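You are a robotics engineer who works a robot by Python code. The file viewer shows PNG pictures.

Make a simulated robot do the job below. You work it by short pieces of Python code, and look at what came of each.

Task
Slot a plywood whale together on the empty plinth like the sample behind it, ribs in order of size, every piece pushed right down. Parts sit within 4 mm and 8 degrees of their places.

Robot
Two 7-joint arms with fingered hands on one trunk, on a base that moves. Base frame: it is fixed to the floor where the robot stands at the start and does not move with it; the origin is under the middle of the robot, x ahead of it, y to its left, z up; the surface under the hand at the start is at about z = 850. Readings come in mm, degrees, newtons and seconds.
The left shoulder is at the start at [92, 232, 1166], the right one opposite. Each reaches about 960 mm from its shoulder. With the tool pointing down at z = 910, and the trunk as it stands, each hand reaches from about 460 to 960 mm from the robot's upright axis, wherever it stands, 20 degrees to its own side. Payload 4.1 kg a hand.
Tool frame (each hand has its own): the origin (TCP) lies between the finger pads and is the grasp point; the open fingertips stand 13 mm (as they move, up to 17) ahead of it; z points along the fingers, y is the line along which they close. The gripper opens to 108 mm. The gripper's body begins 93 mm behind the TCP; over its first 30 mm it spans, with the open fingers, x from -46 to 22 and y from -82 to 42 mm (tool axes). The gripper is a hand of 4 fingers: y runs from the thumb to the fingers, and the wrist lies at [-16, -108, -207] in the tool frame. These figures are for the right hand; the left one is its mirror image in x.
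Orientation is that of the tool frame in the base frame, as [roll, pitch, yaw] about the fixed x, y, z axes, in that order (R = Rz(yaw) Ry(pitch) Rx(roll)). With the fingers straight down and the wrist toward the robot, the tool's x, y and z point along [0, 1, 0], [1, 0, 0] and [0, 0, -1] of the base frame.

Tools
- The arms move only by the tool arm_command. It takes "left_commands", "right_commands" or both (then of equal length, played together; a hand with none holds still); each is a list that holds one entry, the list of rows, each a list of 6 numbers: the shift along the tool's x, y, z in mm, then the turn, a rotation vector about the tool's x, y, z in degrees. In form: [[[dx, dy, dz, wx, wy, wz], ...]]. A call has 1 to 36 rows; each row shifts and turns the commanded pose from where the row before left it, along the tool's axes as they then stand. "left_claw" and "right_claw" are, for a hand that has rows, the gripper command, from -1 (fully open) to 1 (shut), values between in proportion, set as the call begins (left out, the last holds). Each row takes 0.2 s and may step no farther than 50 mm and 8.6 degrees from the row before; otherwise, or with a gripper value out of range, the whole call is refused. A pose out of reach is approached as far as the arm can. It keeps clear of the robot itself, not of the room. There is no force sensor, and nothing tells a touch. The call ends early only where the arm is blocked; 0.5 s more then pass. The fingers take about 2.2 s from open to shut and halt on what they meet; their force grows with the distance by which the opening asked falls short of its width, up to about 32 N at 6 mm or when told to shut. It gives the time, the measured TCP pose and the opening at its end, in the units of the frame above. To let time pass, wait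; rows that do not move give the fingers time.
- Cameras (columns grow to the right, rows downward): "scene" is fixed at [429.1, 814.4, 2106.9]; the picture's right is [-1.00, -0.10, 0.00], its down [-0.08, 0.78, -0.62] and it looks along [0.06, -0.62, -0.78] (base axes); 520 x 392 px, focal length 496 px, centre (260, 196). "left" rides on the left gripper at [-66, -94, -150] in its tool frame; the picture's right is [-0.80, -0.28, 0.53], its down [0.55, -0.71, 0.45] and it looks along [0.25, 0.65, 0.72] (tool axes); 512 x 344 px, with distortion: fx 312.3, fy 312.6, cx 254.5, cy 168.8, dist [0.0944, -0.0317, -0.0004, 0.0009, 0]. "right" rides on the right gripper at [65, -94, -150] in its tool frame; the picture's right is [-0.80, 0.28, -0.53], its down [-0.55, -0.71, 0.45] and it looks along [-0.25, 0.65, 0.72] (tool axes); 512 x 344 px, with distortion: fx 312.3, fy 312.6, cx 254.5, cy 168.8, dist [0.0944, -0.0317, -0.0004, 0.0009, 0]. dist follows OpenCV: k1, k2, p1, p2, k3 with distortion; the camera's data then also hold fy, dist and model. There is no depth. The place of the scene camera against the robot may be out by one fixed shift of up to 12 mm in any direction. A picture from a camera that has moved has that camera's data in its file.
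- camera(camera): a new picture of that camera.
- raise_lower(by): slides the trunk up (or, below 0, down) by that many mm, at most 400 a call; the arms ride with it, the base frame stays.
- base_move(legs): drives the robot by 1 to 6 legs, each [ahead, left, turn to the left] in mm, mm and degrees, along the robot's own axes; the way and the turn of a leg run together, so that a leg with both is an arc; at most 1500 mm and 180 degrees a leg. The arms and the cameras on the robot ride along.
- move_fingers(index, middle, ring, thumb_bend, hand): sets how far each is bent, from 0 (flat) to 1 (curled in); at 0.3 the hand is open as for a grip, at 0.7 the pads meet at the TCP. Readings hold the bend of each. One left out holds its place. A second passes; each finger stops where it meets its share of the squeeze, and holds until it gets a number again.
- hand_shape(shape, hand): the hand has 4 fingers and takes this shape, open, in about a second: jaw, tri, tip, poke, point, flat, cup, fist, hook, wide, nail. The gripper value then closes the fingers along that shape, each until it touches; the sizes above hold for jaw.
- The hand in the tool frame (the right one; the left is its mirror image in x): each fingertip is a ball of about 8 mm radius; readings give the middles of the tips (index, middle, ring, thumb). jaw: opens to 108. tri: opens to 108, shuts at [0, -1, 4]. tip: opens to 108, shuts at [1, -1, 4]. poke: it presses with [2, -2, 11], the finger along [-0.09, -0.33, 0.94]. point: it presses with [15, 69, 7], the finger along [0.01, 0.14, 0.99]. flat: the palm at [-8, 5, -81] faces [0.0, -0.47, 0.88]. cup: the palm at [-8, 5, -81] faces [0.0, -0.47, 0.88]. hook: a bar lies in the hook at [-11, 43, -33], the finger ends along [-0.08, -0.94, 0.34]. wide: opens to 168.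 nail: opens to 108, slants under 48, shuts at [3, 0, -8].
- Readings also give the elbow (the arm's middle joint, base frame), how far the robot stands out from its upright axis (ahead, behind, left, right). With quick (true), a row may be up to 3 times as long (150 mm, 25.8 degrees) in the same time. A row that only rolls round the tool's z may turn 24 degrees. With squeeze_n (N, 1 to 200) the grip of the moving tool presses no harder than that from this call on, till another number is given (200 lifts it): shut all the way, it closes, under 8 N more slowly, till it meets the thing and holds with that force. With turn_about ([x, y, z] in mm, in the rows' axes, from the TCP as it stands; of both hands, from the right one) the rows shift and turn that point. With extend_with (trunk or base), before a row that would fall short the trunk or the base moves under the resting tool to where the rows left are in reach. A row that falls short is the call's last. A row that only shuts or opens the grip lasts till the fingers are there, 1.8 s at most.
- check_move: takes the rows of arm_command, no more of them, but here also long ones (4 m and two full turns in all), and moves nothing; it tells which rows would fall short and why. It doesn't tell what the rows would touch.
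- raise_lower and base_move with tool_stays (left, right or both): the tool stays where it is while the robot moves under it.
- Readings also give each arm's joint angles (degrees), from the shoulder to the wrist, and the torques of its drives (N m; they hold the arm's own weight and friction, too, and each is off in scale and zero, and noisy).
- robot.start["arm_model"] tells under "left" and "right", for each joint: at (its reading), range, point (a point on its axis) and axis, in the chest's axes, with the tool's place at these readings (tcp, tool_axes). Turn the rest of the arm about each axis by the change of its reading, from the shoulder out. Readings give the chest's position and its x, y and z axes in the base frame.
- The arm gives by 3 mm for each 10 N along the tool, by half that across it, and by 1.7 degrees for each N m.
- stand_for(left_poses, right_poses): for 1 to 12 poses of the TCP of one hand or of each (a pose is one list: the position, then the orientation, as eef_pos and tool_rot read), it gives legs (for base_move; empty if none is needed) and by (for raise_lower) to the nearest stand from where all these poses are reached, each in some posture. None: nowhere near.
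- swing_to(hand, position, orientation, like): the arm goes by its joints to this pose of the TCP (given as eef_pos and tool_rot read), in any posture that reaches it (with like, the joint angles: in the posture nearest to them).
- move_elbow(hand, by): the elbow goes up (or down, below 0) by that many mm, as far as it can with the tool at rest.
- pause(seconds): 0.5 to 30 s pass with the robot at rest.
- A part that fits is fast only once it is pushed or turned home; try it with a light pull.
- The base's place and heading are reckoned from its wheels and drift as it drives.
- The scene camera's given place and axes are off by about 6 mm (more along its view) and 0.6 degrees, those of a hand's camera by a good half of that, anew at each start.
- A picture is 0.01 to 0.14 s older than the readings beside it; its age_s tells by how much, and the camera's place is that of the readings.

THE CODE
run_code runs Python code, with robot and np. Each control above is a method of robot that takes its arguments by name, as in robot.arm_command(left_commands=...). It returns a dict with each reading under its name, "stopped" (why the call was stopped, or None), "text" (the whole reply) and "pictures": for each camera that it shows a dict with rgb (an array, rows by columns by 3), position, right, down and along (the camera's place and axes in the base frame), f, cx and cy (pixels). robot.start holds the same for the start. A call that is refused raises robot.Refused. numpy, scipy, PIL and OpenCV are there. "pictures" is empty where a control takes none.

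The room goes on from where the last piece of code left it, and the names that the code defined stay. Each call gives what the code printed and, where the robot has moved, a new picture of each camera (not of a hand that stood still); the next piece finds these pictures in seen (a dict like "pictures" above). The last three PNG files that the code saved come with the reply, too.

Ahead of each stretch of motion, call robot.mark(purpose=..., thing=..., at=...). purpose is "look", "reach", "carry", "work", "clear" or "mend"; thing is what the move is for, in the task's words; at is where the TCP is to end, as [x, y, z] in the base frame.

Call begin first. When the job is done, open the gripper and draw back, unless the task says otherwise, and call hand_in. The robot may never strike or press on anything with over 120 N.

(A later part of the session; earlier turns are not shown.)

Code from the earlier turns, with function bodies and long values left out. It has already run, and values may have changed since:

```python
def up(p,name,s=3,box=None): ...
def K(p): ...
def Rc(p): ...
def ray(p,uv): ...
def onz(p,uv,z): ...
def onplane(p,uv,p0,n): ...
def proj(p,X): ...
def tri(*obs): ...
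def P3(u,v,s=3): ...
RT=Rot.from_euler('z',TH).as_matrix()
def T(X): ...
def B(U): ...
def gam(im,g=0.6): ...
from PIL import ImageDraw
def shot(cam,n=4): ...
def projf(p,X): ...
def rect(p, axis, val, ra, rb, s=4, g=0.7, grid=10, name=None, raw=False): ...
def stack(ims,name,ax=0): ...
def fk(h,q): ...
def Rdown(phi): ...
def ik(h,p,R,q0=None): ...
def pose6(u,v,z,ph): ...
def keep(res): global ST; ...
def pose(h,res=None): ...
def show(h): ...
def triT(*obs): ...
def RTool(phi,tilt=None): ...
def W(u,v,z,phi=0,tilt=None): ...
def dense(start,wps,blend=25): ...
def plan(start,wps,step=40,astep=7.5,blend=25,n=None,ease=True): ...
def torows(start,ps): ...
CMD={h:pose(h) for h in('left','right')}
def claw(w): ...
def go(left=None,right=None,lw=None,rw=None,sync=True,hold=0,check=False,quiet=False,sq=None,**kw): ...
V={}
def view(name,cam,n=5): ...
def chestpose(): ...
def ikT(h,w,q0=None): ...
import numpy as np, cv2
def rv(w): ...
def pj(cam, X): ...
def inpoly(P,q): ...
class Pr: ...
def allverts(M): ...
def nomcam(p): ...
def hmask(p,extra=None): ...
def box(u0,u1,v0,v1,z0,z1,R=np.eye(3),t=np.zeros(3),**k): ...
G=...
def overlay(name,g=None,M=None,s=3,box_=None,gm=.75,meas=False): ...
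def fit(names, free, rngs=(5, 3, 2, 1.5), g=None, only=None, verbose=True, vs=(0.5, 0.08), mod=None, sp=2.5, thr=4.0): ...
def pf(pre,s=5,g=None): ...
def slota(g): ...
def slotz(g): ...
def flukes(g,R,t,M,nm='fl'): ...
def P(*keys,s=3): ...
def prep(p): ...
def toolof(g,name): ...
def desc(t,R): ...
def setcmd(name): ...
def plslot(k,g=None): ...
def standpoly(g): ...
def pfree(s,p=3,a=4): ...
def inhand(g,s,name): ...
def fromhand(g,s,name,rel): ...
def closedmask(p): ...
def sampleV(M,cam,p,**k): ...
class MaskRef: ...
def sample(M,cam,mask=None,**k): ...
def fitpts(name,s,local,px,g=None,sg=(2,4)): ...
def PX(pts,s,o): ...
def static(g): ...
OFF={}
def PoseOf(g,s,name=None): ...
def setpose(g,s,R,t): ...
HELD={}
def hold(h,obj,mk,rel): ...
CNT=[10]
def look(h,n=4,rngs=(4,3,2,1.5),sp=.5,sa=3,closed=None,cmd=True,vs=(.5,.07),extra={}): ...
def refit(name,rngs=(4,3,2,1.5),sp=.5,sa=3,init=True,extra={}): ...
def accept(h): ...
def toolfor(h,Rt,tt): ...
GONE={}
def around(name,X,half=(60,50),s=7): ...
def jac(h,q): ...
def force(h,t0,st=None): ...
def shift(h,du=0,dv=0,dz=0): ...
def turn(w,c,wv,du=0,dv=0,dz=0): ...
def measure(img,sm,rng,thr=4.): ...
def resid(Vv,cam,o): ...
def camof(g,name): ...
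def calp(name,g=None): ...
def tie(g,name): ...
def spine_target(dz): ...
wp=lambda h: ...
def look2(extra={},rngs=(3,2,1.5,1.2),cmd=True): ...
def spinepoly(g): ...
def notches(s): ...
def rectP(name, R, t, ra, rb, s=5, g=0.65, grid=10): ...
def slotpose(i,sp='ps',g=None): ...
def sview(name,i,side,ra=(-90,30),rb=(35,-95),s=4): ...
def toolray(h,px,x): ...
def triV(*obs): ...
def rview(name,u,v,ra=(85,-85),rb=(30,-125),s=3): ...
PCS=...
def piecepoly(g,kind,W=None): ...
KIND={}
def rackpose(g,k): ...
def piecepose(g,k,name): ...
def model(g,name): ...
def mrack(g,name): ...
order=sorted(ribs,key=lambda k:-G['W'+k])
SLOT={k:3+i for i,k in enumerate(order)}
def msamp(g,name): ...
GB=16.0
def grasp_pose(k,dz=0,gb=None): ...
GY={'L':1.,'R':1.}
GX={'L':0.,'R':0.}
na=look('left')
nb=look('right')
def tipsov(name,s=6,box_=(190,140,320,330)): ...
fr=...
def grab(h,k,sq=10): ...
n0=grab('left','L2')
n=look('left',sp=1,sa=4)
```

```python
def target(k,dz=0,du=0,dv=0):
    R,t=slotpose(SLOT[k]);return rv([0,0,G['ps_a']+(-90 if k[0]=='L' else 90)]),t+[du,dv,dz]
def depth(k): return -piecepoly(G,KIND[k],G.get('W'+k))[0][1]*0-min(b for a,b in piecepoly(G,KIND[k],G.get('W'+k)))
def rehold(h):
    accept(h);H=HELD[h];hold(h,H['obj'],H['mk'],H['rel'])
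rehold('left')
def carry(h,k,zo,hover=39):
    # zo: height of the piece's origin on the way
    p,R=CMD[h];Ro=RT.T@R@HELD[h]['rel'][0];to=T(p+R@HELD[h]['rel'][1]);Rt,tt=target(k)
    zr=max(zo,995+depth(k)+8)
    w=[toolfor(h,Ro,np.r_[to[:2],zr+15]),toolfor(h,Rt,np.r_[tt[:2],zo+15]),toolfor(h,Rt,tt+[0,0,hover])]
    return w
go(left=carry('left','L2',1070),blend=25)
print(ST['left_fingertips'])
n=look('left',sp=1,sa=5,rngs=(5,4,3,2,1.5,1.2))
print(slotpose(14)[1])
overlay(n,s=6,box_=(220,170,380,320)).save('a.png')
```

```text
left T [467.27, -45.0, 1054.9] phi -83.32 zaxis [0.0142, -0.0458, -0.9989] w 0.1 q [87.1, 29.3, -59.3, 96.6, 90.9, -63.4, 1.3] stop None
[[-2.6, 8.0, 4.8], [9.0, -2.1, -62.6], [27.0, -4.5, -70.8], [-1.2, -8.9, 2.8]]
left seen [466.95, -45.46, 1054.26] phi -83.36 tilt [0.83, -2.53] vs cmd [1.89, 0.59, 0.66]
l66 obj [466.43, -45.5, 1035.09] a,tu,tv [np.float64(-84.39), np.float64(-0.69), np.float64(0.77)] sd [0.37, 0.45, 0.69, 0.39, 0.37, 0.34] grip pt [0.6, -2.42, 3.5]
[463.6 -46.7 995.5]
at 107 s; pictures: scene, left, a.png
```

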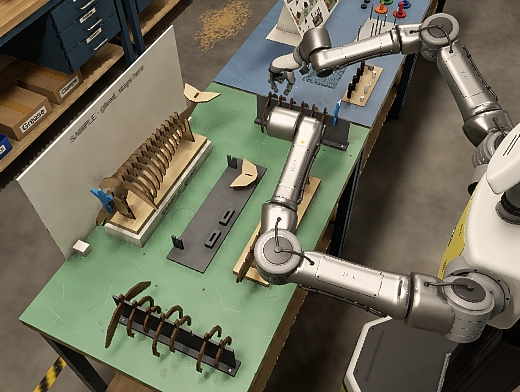

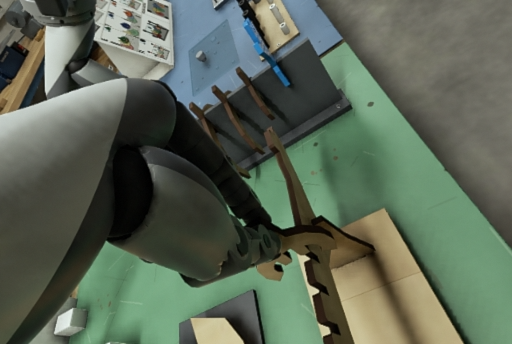

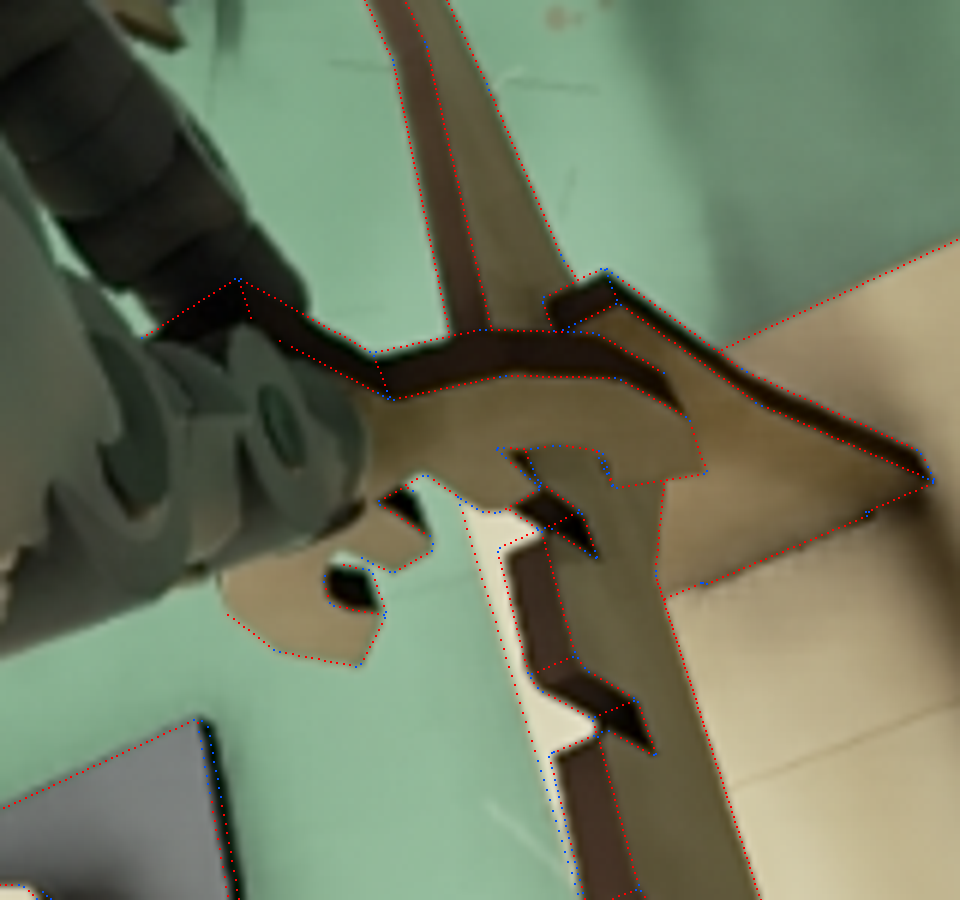

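```python
def err(h,n):
    k=HELD[h]['obj'];R,t=PoseOf(G,'H'+n);Rt,tt=target(k);e=R@[0,0,-22]+t-(tt+[0,0,-22]);a=G['H'+n+'_a']-np.degrees(np.arctan2(Rt[1,0],Rt[0,0]))
    print('  slot error u,v,z',np.round(e,2).tolist(),'yaw %.1f tu %.1f tv %.1f'%(a,G['H'+n+'_tu'],G['H'+n+'_tv']));return e,a
err('left',n);rehold('left');tq0=np.array(ST['left_joint torques'])
go(left=[toolfor('left',*target('L2',35)),toolfor('left',*target('L2',20))],step=6,blend=1.5)
print(force('left',tq0),ST['left_fingertips'])
n=look('left',sp=.8,sa=4);err('left',n)
overlay(n,s=8,box_=(240,200,360,300)).save('a.png')
```

```text
slot error u,v,z [3.11, 1.48, 39.61] yaw 4.9 tu -0.7 tv 0.8
left T [464.9, -46.08, 1034.0] phi -87.88 zaxis [-0.0031, -0.0577, -0.9983] w 0.1 q [85.9, 28.7, -59.5, 95.1, 94.4, -62.5, -5.3] stop None
[-0.6  1.3  2.1] [[-2.6, 8.0, 4.8], [9.0, -2.1, -62.6], [27.0, -4.5, -70.8], [-1.2, -8.9, 2.8]]
left seen [463.39, -46.86, 1034.39] phi -88.01 tilt [-0.23, -3.36] vs cmd [-0.96, -0.41, -0.26]
l67 obj [462.47, -47.03, 1015.23] a,tu,tv [np.float64(-90.1), np.float64(0.28), np.float64(0.39)] sd [0.3, 0.43, 0.6, 0.37, 0.36, 0.34] grip pt [-0.04, -1.95, 3.49]
  slot error u,v,z [-1.21, -0.2, 19.74] yaw -0.8 tu 0.3 tv 0.4
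at 108 s; pictures: scene, left, a.png
```

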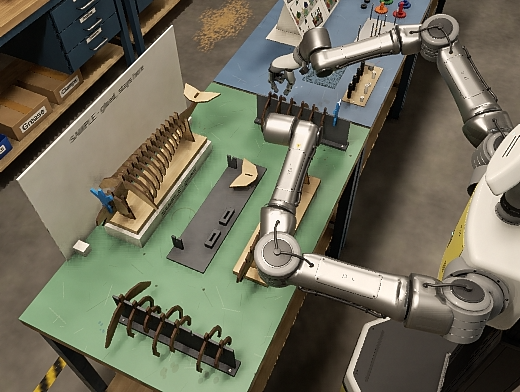

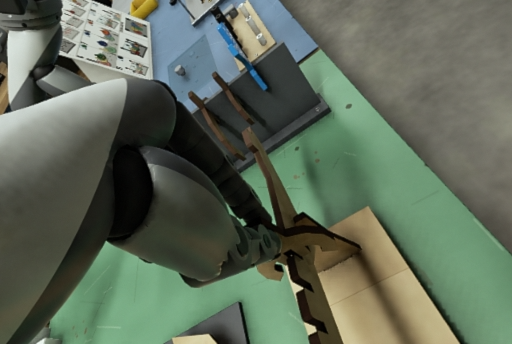

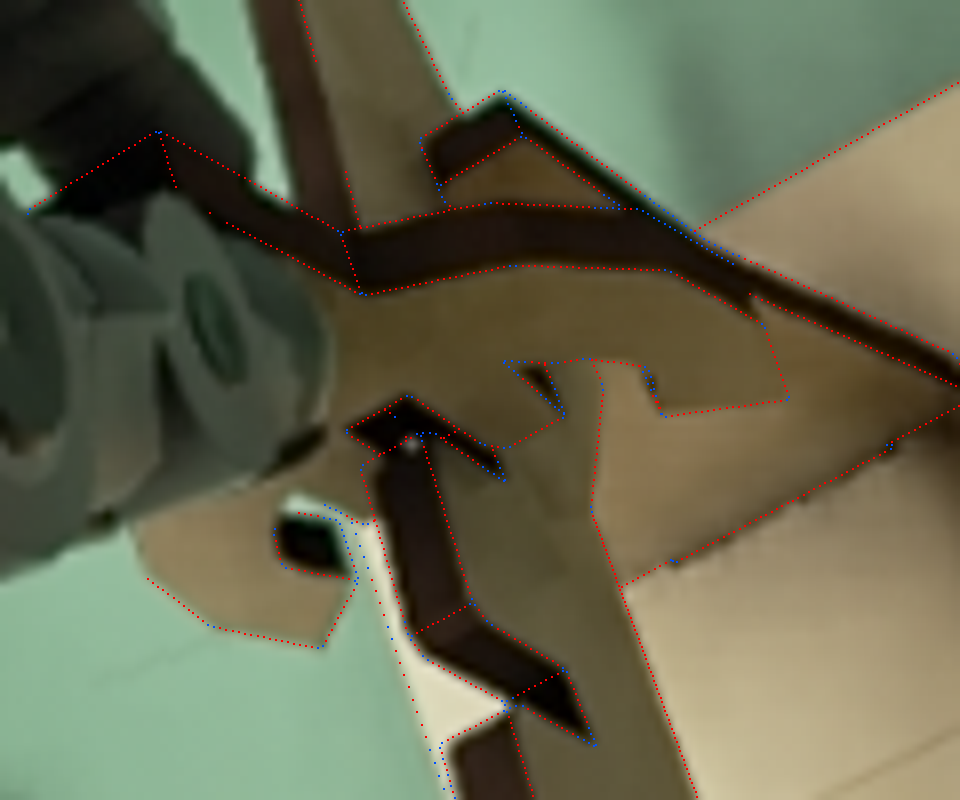

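```python
rehold('left')
robot.mark(purpose='work',thing='smallest rib',at=toolfor('left',*target('L2'))[0].tolist())
def lag(h): return round(pose(h)[0][2]-CMD[h][0][2],1)
tq0=np.array(ST['left_joint torques'])
go(left=[shift('left',1.1,.1,-1),shift('left',1.1,.1,-8)],step=3,blend=.5)
print(force('left',tq0),lag('left'))
n=look('left',sp=.8,sa=4,cmd=False);e,a=err('left',n)
if e[2]<13:
    go(left=[shift('left',0,0,-e[2]-2.5)],step=4)
    print(force('left',tq0),lag('left'))
    n=look('left',sp=.8,sa=4,cmd=False);e,a=err('left',n)
overlay(n,s=8,box_=(240,200,360,300)).save('a.png')
```

```text
left T [466.45, -46.25, 1026.2] phi -87.88 zaxis [-0.0031, -0.0577, -0.9983] w 0.1 q [85.3, 28.4, -59.9, 94.9, 93.9, -62.1, -5.8] stop None
[ 0.2 -0.5 -0.5] -0.2
l68 obj [464.26, -46.94, 1007.27] a,tu,tv [np.float64(-90.06), np.float64(0.63), np.float64(0.43)] sd [0.31, 0.43, 0.6, 0.37, 0.36, 0.35] grip pt [-0.05, -2.02, 3.53]
  slot error u,v,z [0.44, -0.09, 11.78] yaw -0.8 tu 0.6 tv 0.4
left T [464.84, -47.37, 1013.8] phi -87.98 zaxis [-0.0049, -0.0595, -0.9982] w 0.1 q [84.1, 28.2, -60.5, 95.3, 92.7, -61.3, -5.8] stop None
[ 0.3 -1.  -4.4] 1.7
l69 obj [463.7, -46.92, 993.78] a,tu,tv [np.float64(-88.73), np.float64(-0.04), np.float64(1.12)] sd [0.31, 0.43, 0.6, 0.41, 0.38, 0.39] grip pt [0.08, -2.1, 3.47]
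  slot error u,v,z [0.13, 0.2, -1.71] yaw 0.6 tu -0.0 tv 1.1
at 111 s; pictures: scene, left, a.png
```

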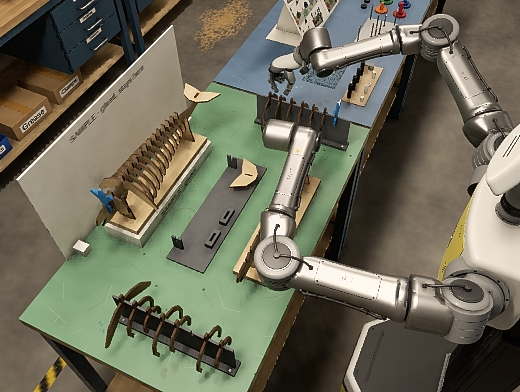

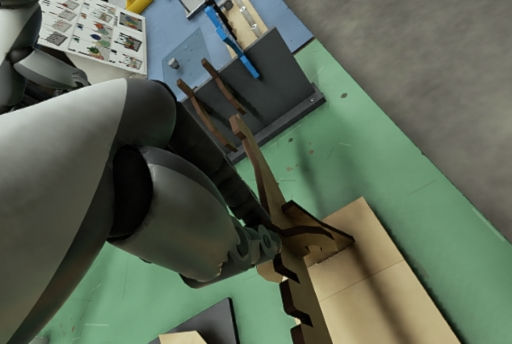

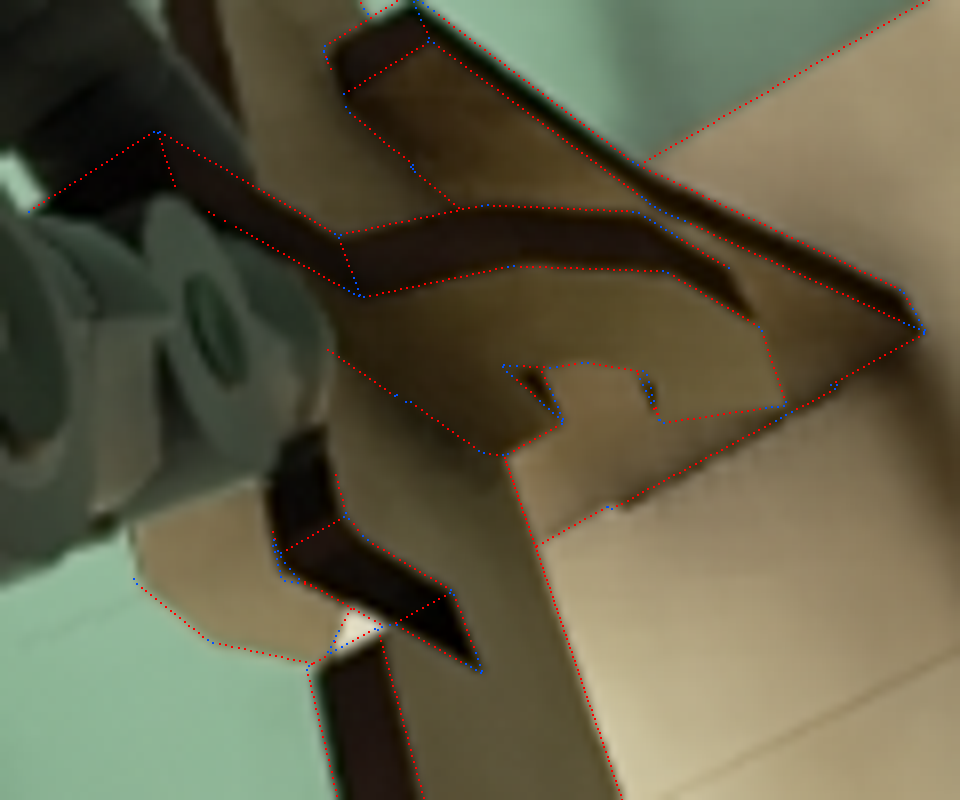

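```python
def placed(h,k):
    s='q'+k;R,t=target(k);setpose(G,s,R,t+[0,0,-1]);GONE[k]=s;HELD.pop(h,None)
robot.mark(purpose='clear',thing='smallest rib',at=B([463,-30,1070]).tolist())
go(left=[shift('left',0,0,1.5)],lw=18,hold=1)
placed('left','L2')
go(left=[W(463.6,-46,1050,-89),W(463,-25,1075,-89)],blend=15)
n=look('left')
fit([n],pfree('qL2',1,2),rngs=(2,1.5),only=['pcL2'],vs=None,sp=1.5)
overlay(n,s=5,box_=(220,130,420,320)).save('a.png')
robot.mark(purpose='reach',thing='skull plate',at=grasp_pose('R5')[0].tolist())
go(left=[W(520,250,1110,-50),grasp_pose('L5',90),grasp_pose('L5',36)],blend=60)
n0=grab('right','R5')
robot.mark(purpose='carry',thing='skull plate',at=B(slotpose(1)[1]+[0,0,20]).tolist())
go(right=[shift('right',0,0,45)],step=14)
print(ST['right_fingertips'])
n=look('right',sp=1,sa=4)
stack([overlay(k,s=6,box_=(150,170,280,300)) for k in(n0,n)],'b.png',1)
```

```text
left T [464.32, -47.13, 1014.2] phi -87.98 zaxis [-0.0049, -0.0595, -0.9982] w 5.7 q [84.1, 28.3, -60.5, 95.5, 92.7, -61.4, -5.6] stop None
left T [465.05, -26.33, 1074.5] phi -89.40 zaxis [-0.0017, -0.0035, -1.0] w 19.9 q [89.5, 30.3, -56.8, 93.7, 98.8, -68.9, -7.3] stop None
left seen [464.7, -26.52, 1075.8] phi -89.27 tilt [0.08, -0.12] vs cmd [1.7, -1.52, 0.8]
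l70:112/0.11
qL2_u=463.43(0.28), qL2_v=-46.41(0.43), qL2_z=994.20(0.81), qL2_a=-89.26(0.48), qL2_tu=-0.09(0.40), qL2_tv=-0.02(0.33)
left T [610.49, 546.24, 1024.2] phi 0.30 zaxis [0.0017, 0.0018, -1.0] w 19.9 q [69.0, 76.1, -60.6, 92.2, 73.1, -61.5, 36.8] stop None
right T [637.36, -306.18, 992.1] phi 0.30 zaxis [0.0035, -0.0017, -1.0] w 20.4 q [94.2, 72.3, -102.6, 89.8, 79.8, -41.5, 46.1] stop None
right T [637.59, -306.52, 992.1] phi 0.10 zaxis [0.0052, 0.0, -1.0] w 4.0 q [94.1, 72.4, -102.6, 89.8, 79.7, -41.4, 46.2] stop None
[1.2, 8.3, 3.1] [0.4, -8.7, 2.9] 120.2
([637.86, -306.06, 992.07], 'phi 0.17', 'tilt', [0.26, -0.0])
right T [639.75, -306.9, 1039.6] phi 0.10 zaxis [0.007, 0.0018, -1.0] w 4.0 q [97.4, 72.9, -100.0, 88.2, 84.7, -46.3, 41.5] stop None
[[1.2, 8.3, 3.1], [-8.4, -2.7, -65.1], [-27.5, -5.2, -69.8], [0.4, -8.7, 2.9]]
right seen [639.35, -306.57, 1039.48] phi 0.22 tilt [0.34, 0.06] vs cmd [0.23, -0.82, 3.82]
r72 obj [639.06, -305.37, 1018.07] a,tu,tv [np.float64(3.3), np.float64(0.89), np.float64(-0.93)] sd [0.42, 0.29, 0.71, 0.37, 0.36, 0.3] grip pt [1.07, -2.27, 3.97]
at 122 s; pictures: scene, right, left, a.png, b.png
```

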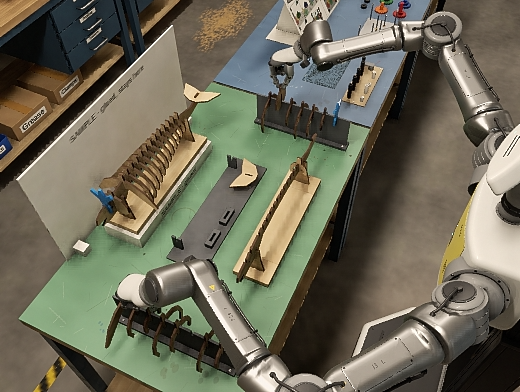

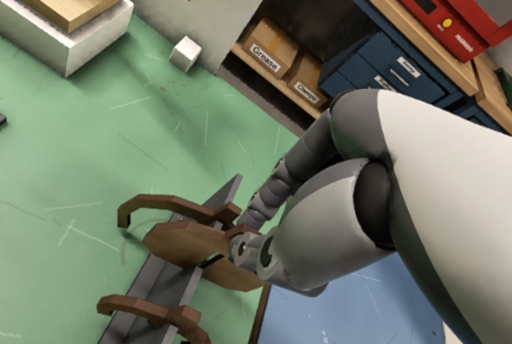

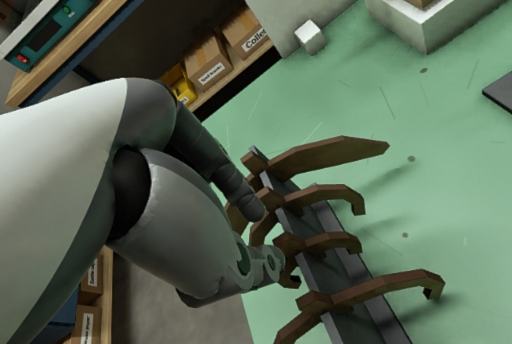

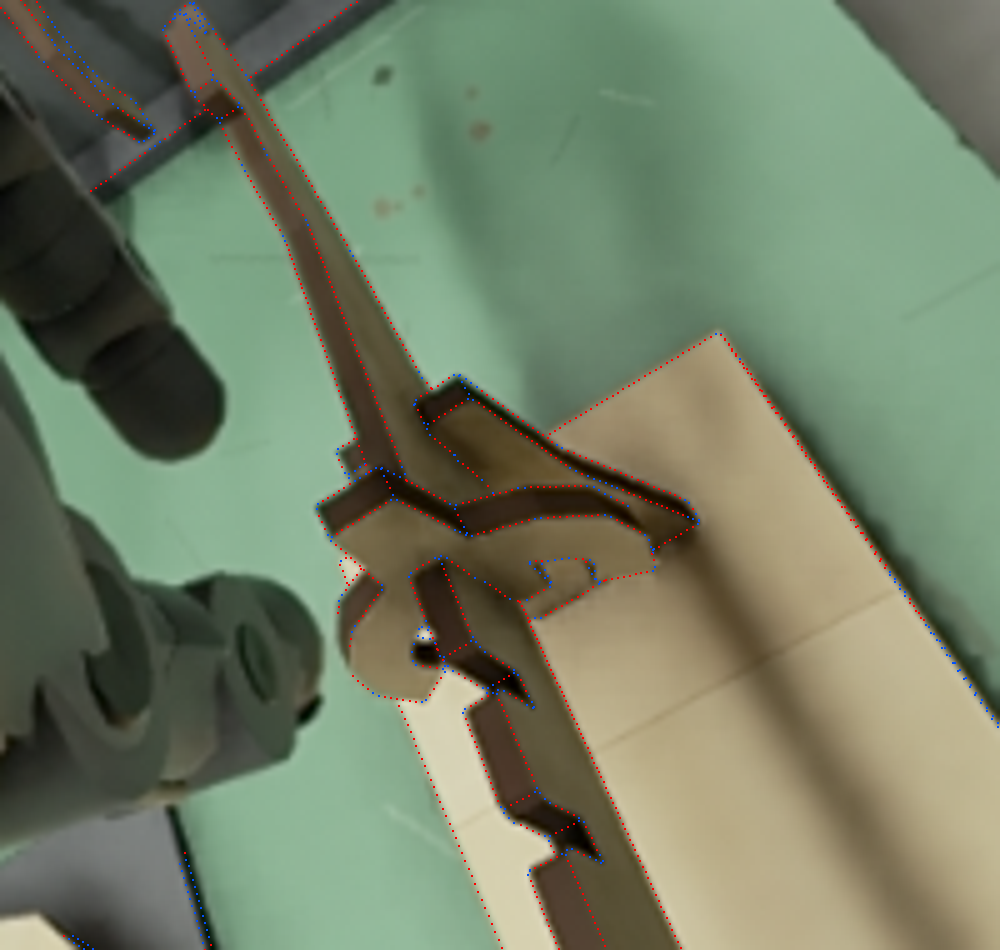

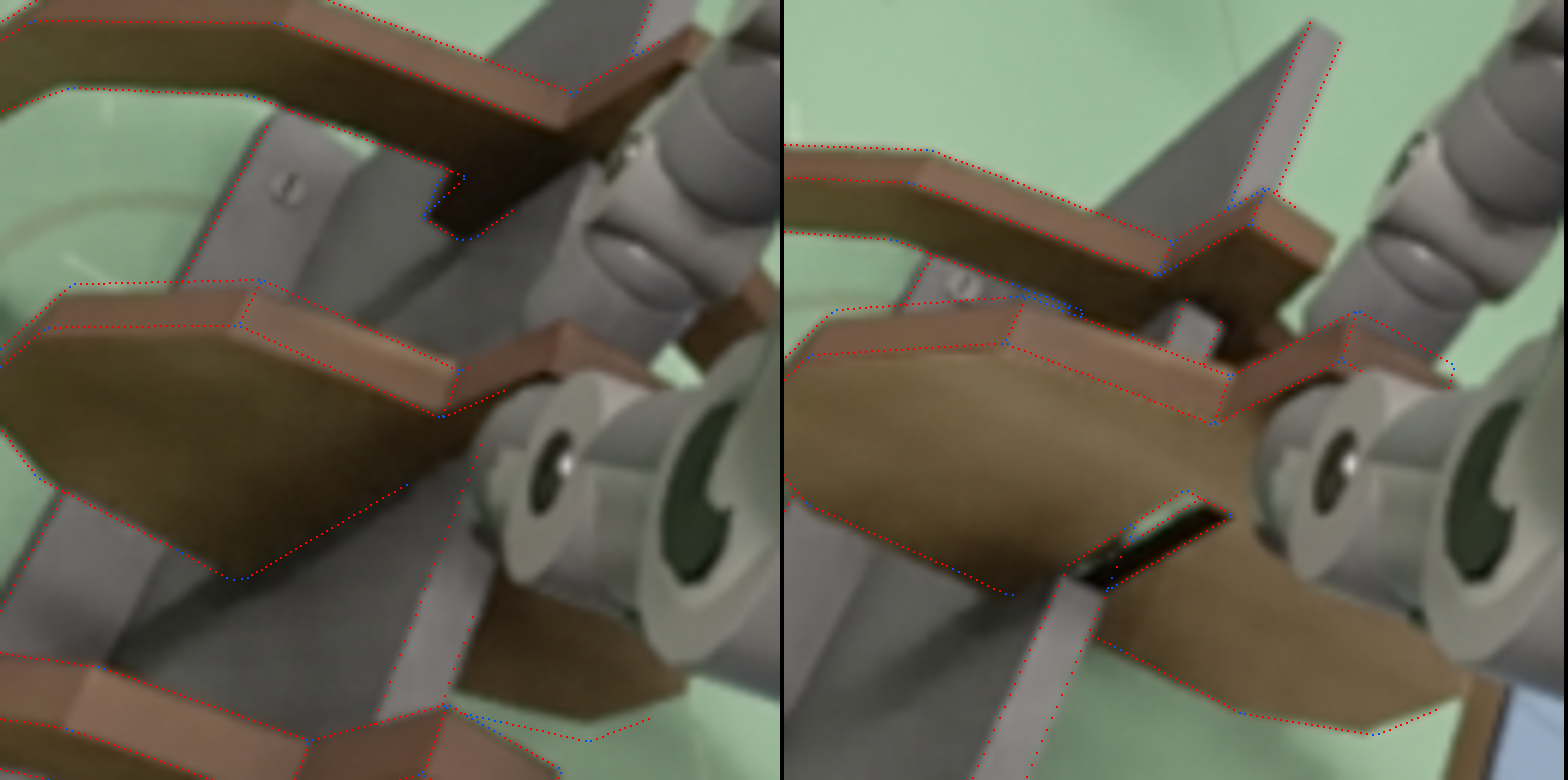

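```python
rehold('right')
def slotlen(k): return -piecepoly(G,KIND[k],G.get('W'+k))[len(piecepoly(G,KIND[k],G.get('W'+k)))//2-3][1]
print(slotlen('R5'),slotlen('L2'),slotlen('R0'),slotlen('L7'))
w=carry('right','R5',1095,hover=72)
go(right=w,blend=30)
print(ST['right_fingertips'])
n=look('right',sp=1,sa=5,rngs=(5,4,3,2,1.5,1.2));err('right',n)
overlay(n,s=5,box_=(110,150,310,330)).save('a.png')
```

```text
64.01226150690141 31.303663431271517 30.854764774939646 31.137103601738595
right T [461.64, 295.3, 1090.1] phi 87.67 zaxis [-0.0236, 0.0202, -0.9995] w 4.1 q [105.2, 26.6, -74.8, 84.8, 114.0, -53.8, -9.3] stop None
[[0.6, 8.1, 3.7], [-8.4, -2.7, -65.1], [-27.1, -4.8, -71.5], [1.1, -9.8, 2.8]]
right seen [459.94, 295.25, 1090.14] phi 87.53 tilt [-1.32, 1.14] vs cmd [-0.94, -0.6, 0.4]
r73 obj [458.95, 295.38, 1069.14] a,tu,tv [np.float64(88.46), np.float64(0.38), np.float64(-3.07)] sd [0.29, 0.41, 0.66, 0.22, 0.23, 0.2] grip pt [-0.56, -1.03, 3.04]
  slot error u,v,z [-0.54, -1.75, 72.83] yaw -2.2 tu 0.4 tv -3.1
at 127 s; pictures: scene, right, a.png
```

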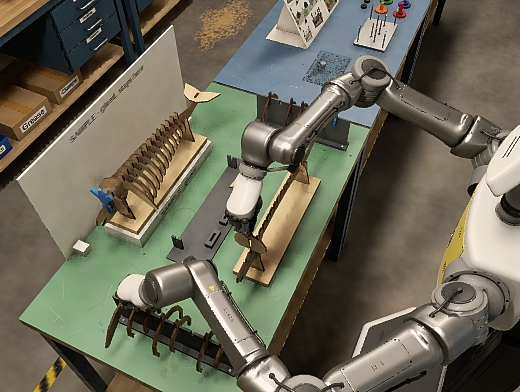

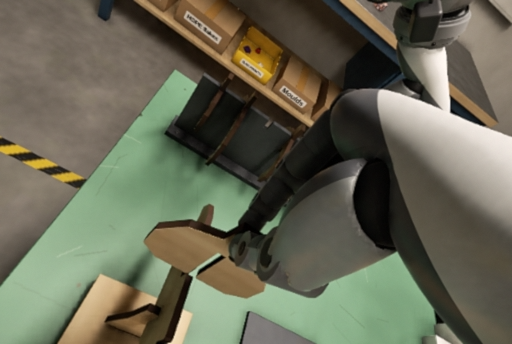

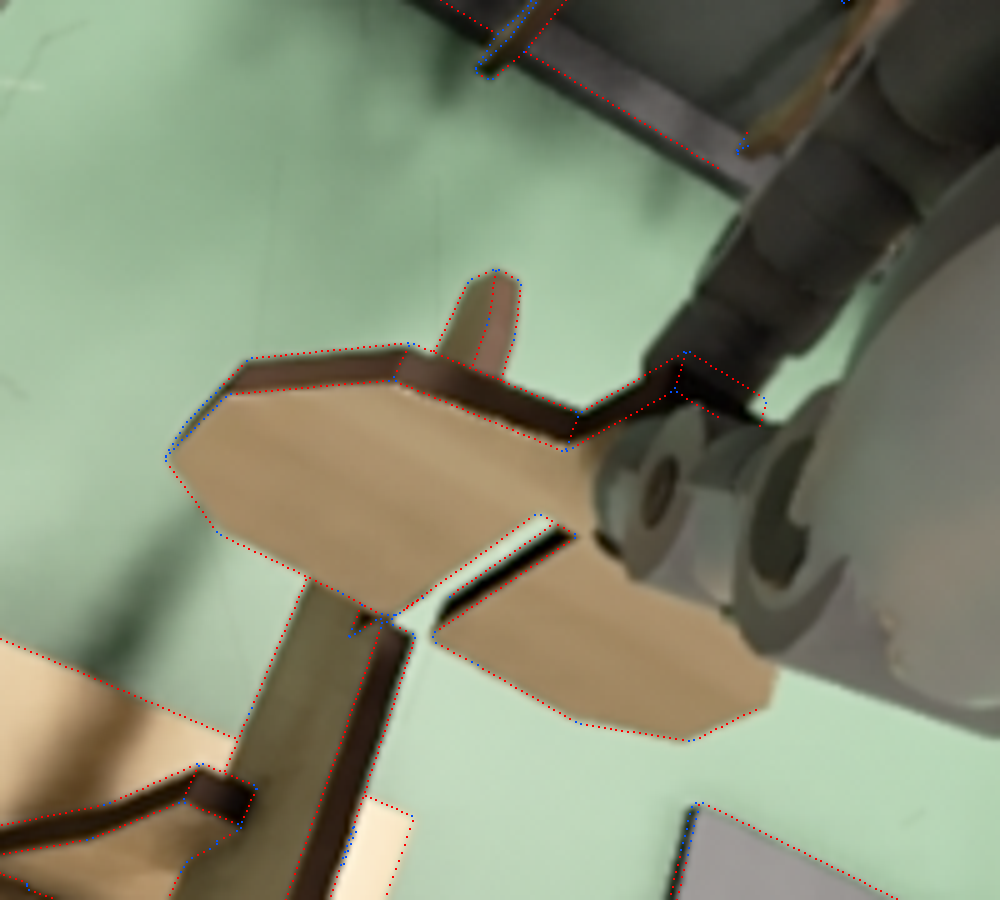

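```python
def stage(h,n,z1,step=6,drop=2.5,bias=(0,0)):
    k=HELD[h]['obj'];R,t=PoseOf(G,'H'+n);z0=t[2]-target(k)[1][2];setc(n);rehold(h)
    tq=np.array(ST[h+'_joint torques'])
    go(**{h:[toolfor(h,*target(k,z0-drop,*bias)),toolfor(h,*target(k,z1,*bias))]},step=step,blend=1,quiet=True)
    F=force(h,tq);n=look(h,sp=.8,sa=4,cmd=False);lg=toolof(G,n)[0][2]-CMD[h][0][2];e,a=err(h,n);print('  F',F,'lag %.1f'%lg,ST[h+'_grip_width'],ST['time'])
    return n,e,lg,F
def setc(n):
    t,R=toolof(G,n);CMD[V[n]['cam']]=(B(t),RT@R)
def look(h,n=4,rngs=(4,3,2,1.5),sp=.5,sa=3,closed=None,cmd=True,vs=(.6,.08),extra={}):
    CNT[0]+=1;name=h[0]+str(CNT[0]);p=prep(view(name,h,n));p['ov']=dict(GONE);del p['rgb'];p['rgb']=p['img']
    H=HELD.get(h)
    if H or closed: closedmask(p)
    for hh,HH in HELD.items():
        if hh!=h: p['ov'][HH['obj']]=None
    if H:
        s='H'+name;p['held']=H['mk'];p['ov'][H['obj']]=s;OFF[s]=H['gp'];fromhand(G,s,name,H['rel'])
    fit([name],{},rngs=(3,2,1.5),vs=vs,verbose=False,only=[k for k in model(G,name) if not(H and k.startswith(H['mk']))])
    if cmd: setc(name)
    if H: refit(name,rngs,sp,sa,extra=extra)
    return name
def refit(name,rngs=(4,3,2,1.5),sp=.5,sa=3,init=True,extra={}):
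    p=V[name];h=p['cam'];H=HELD[h];s='H'+name
    g2=dict(G);fromhand(g2,s,name,H['rel']);fr={k:(g2[k],v) for k,v in pfree(s,sp,sa).items()}
    if init: G.update({k:g2[k] for k in fr})
    fit([name],{**fr,**extra},rngs=rngs,vs=None,verbose=False,only=[H['mk']],sp=1.5,thr=3)
    sm=sample(model(G,name),camof(G,name),p['mask'],sp=1.5,only=[H['mk']]);o=measure(p['img'],sm,1.5,3);r_=np.abs(resid(allverts(model(G,name)),camof(G,name),o))
    H['new']=inhand(G,s,name);H['q']=(r_<.6).sum()/max(1,sm['U'].sum())
    print(name,'inliers %.2f of %d'%(H['q'],sm['U'].sum()),'grip pt',np.round(H['new'][0]@H['gp']+H['new'][1],1).tolist())
robot.mark(purpose='work',thing='skull plate',at=toolfor('right',*target('R5'))[0].tolist())
n,e,lg,F=stage('right',n,52,drop=3)
overlay(n,s=5,box_=(110,150,310,330)).save('a.png')
```

```text
r74 inliers 0.84 of 258 grip pt [-0.1, -1.9, 3.7]
  slot error u,v,z [0.5, 1.19, 49.58] yaw -0.1 tu 0.2 tv -0.2
  F [-0.6 -0.5  1.7] lag -2.2 4.1 128.4
at 128 s; pictures: scene, right, a.png
```

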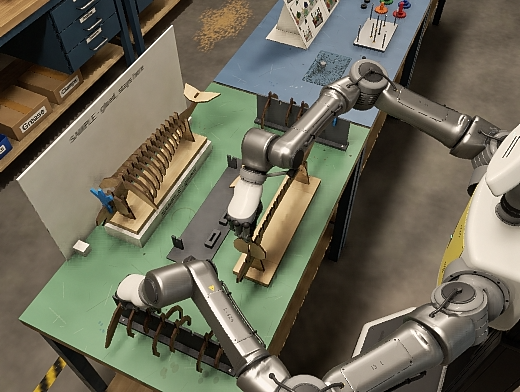

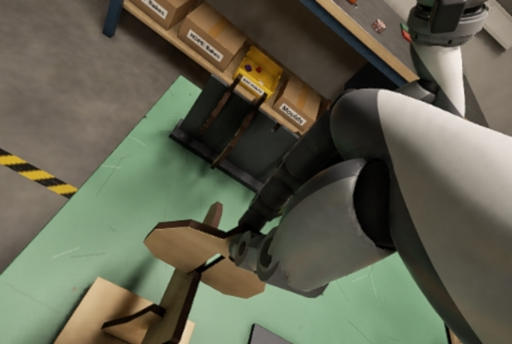

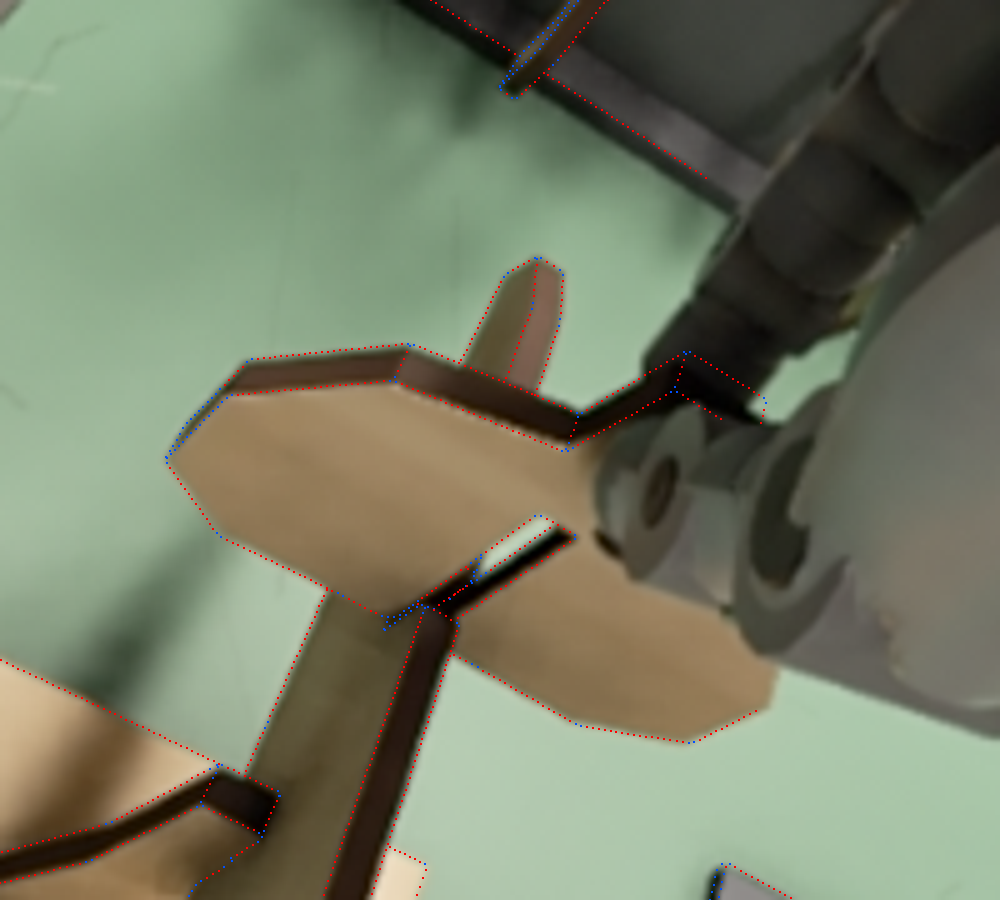

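```python
n,e,lg,F=stage('right',n,21,step=7,drop=.5)
if lg<1.8:
    n,e,lg,F=stage('right',n,11,step=3,drop=.5)
    if e[2]<13:
        go(right=[shift('right',0,0,-e[2]-lg*0-4)],step=4)
        n=look('right',sp=.8,sa=4,cmd=False);e,a=err('right',n);print(lag('right'))
overlay(n,s=5,box_=(110,150,310,330)).save('a.png')
```

```text
r75 inliers 0.77 of 216 grip pt [0.0, -1.8, 3.6]
  slot error u,v,z [-0.03, -0.39, 20.87] yaw 0.0 tu -1.1 tv -0.1
  F [-0.5 -0.1 -0.1] lag -0.0 4.1 130.1
r76 inliers 0.79 of 196 grip pt [0.0, -2.1, 3.7]
  slot error u,v,z [0.34, 1.09, 11.16] yaw 0.1 tu -0.2 tv -0.1
  F [-0.2 -0.1 -0.3] lag 0.4 4.0 131.3
right T [460.5, 295.52, 1017.7] phi 89.85 zaxis [-0.0331, 0.0767, -0.9965] w 4.0 q [98.1, 26.2, -77.2, 88.0, 110.3, -46.6, -12.5] stop None
r77 inliers 0.79 of 196 grip pt [0.1, -1.9, 3.5]
  slot error u,v,z [0.31, 0.9, -0.57] yaw -0.0 tu -1.2 tv -0.6
4.3
at 133 s; pictures: scene, right, a.png
```

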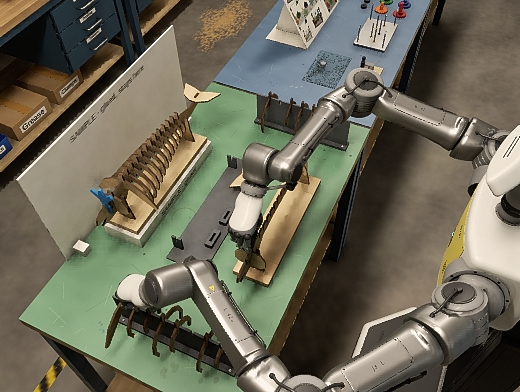

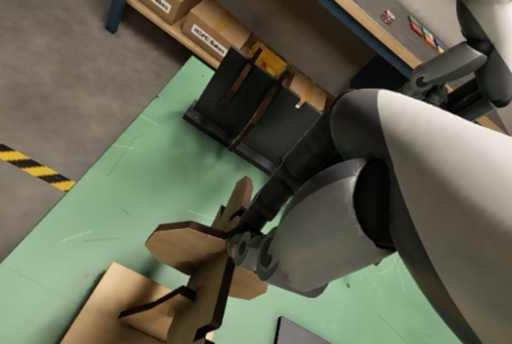

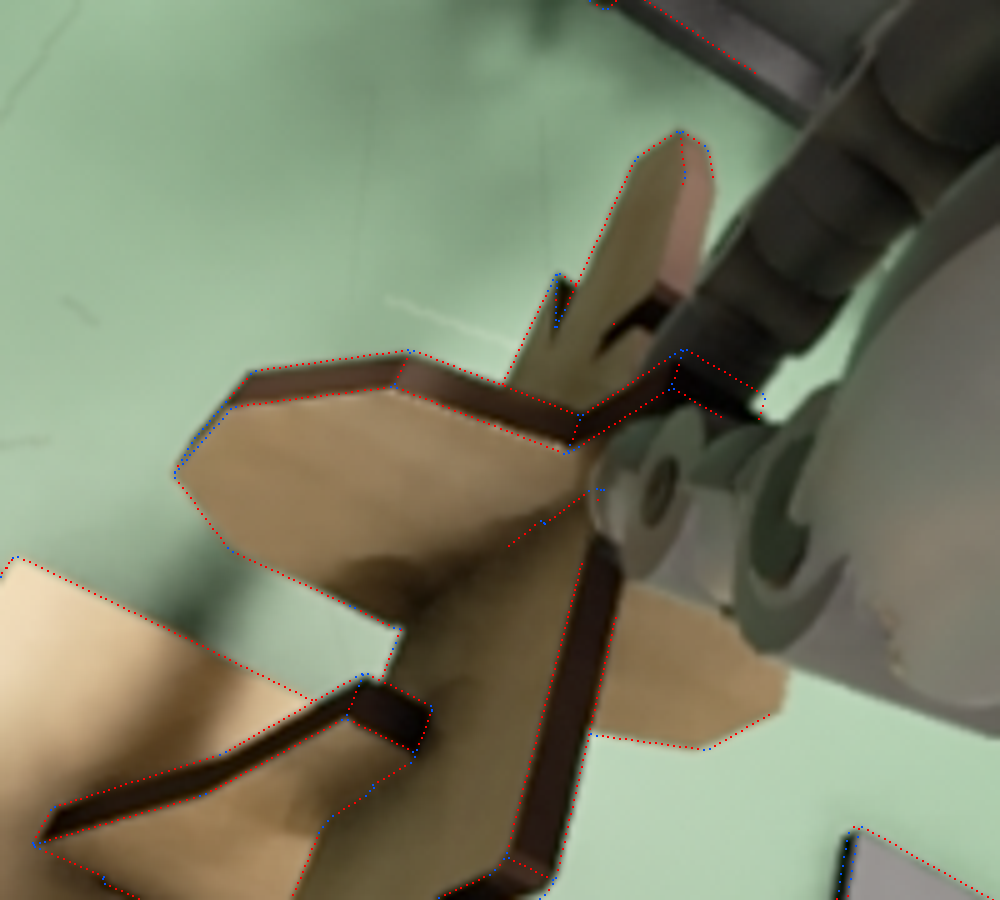

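```python
robot.mark(purpose='clear',thing='skull plate',at=B([459,285,1075]).tolist())
go(right=[shift('right',0,-.5,4)],rw=18,hold=2)
placed('right','R5')
go(right=[W(460,294.5,1052,90),W(461,270,1085,90)],blend=15)
n=look('right')
fit([n],{**pfree('qR5',1,2),'ps_v':2,'ps_tv':1,'ps_z':1},rngs=(2,1.5),sp=2,g=dict(G))
overlay(n,s=4,box_=(60,130,310,344)).save('a.png')
robot.mark(purpose='reach',thing='spout',at=grasp_pose('R0').__getitem__(0).tolist())
go(right=[W(470,-100,1130,35),grasp_pose('R0',115),grasp_pose('R0',62)],rw=22,blend=50)
n=look('right')
tipsov(n,s=5,box_=(110,170,310,344)).save('b.png')
```

```text
right T [459.91, 295.09, 1018.6] phi 89.85 zaxis [-0.0331, 0.0767, -0.9965] w 17.9 q [98.1, 26.4, -77.0, 88.2, 110.4, -46.9, -12.5] stop None
right T [461.28, 270.27, 1083.4] phi 89.90 zaxis [-0.0, -0.0017, -1.0] w 19.5 q [104.7, 29.4, -75.7, 88.0, 114.3, -54.1, -12.2] stop None
r78:732/0.17
qR5_u=459.18(0.31), qR5_v=296.76(0.46), qR5_z=995.66(0.84), qR5_a=90.72(0.32), qR5_tu=-0.67(0.42), qR5_tv=-0.42(0.30), ps_v=94.32(0.32), ps_tv=0.03(0.20), ps_z=933.37(0.78)
{'r78': [-0.16, 0.73, -0.02, 0.01, -0.06, -0.04]}
right T [441.25, -304.76, 1067.9] phi 0.70 zaxis [0.0018, -0.0035, -1.0] w 19.7 q [101.3, 100.5, -97.6, 127.8, 75.5, -55.0, 54.7] stop None
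at 140 s; pictures: scene, right, a.png, b.png
```

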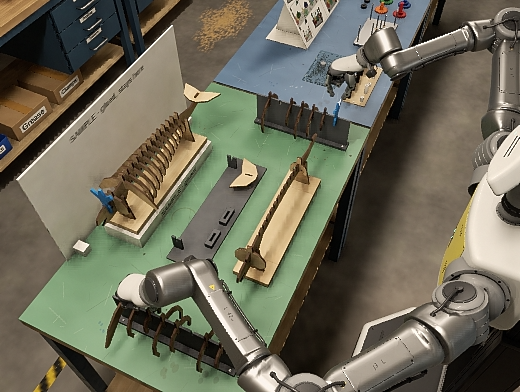

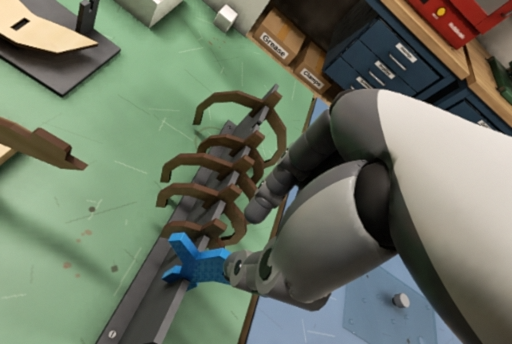

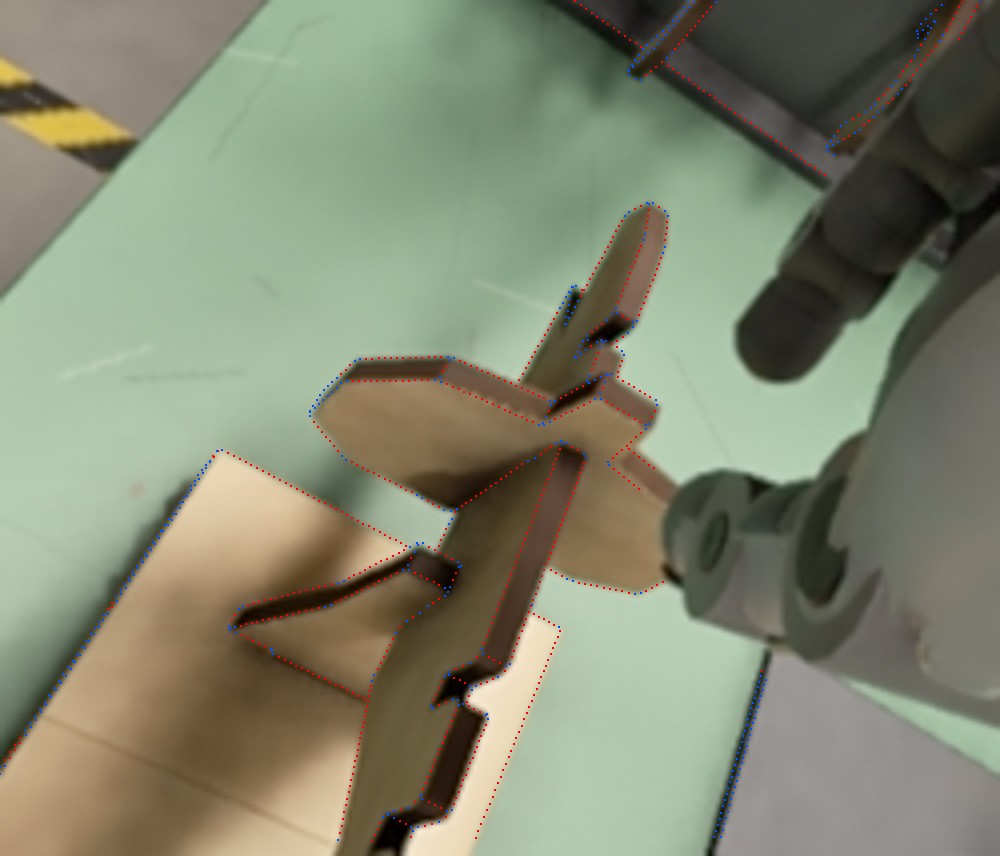

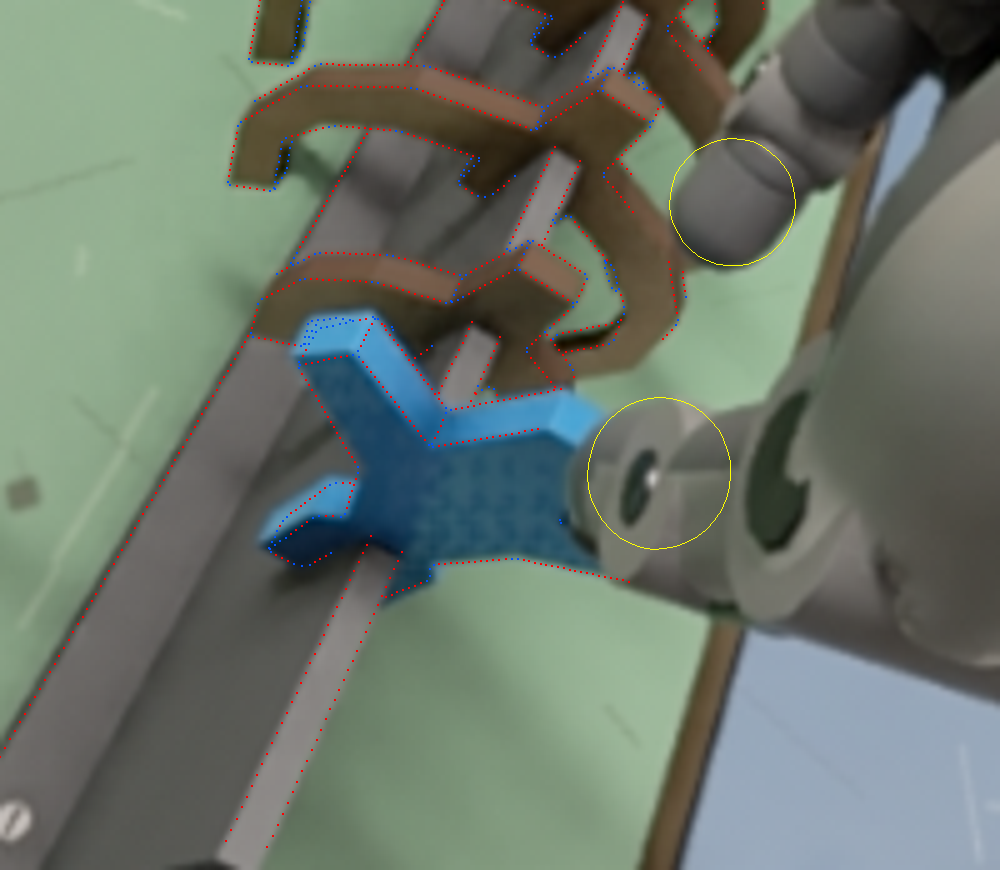

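```python
def grab(h,k,sq=10):
    go(**{h:[grasp_pose(k)]},step=15,quiet=True)
    res=go(**{h:[],h[0]+'w':0},sq=sq,quiet=True);print(res[h+'_fingertips'][0],res[h+'_fingertips'][3],res[h+'_grip_width'],res['time'])
    n=look(h,closed=True,cmd=False,n=3);t,R=toolof(G,n);Ro,to=rackpose(G,k);print('tool-piece',np.round(t-to,1))
    hold(h,k,'pc'+k,(R.T@Ro,R.T@(to-t)));return n
def carry(h,k,zo,hover=39):
    p,R=CMD[h];Ro=RT.T@R@HELD[h]['rel'][0];to=T(p+R@HELD[h]['rel'][1]);Rt,tt=target(k)
    zr=max(zo,995+depth(k)+10)
    return [toolfor(h,Ro,np.r_[to[:2],zr+18]),toolfor(h,Rt,np.r_[tt[:2],zo+18]),toolfor(h,Rt,tt+[0,0,hover])]
n0=grab('right','R0')
robot.mark(purpose='carry',thing='spout',at=toolfor('right',*target('R0'))[0].tolist())
go(right=[shift('right',0,0,38)],step=14,quiet=True)
n1=look('right',sp=1,sa=4);rehold('right')
go(right=carry('right','R0',1070,hover=42),blend=25)
n=look('right',sp=1,sa=5,rngs=(5,4,3,2,1.5,1.2));err('right',n)
stack([overlay(k,s=5,box_=(130,170,280,320)) for k in(n1,n)],'a.png',1)
```

```text
[2.6, 8.2, 4.7] [0.6, -8.9, 3.9] 0.9 142.6
tool-piece [ 1.5 -2.3 31.9]
r81 inliers 0.41 of 195 grip pt [-0.2, -2.7, 3.4]
right T [459.97, 325.34, 1064.9] phi 93.79 zaxis [0.0284, -0.0069, -0.9996] w 0.2 q [104.9, 20.8, -75.0, 80.0, 113.1, -55.0, -16.2] stop None
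r82 inliers 0.64 of 190 grip pt [0.9, -0.6, 2.8]
  slot error u,v,z [-1.35, -0.46, 41.76] yaw 2.3 tu -2.5 tv -1.2
at 149 s; pictures: scene, right, a.png
```

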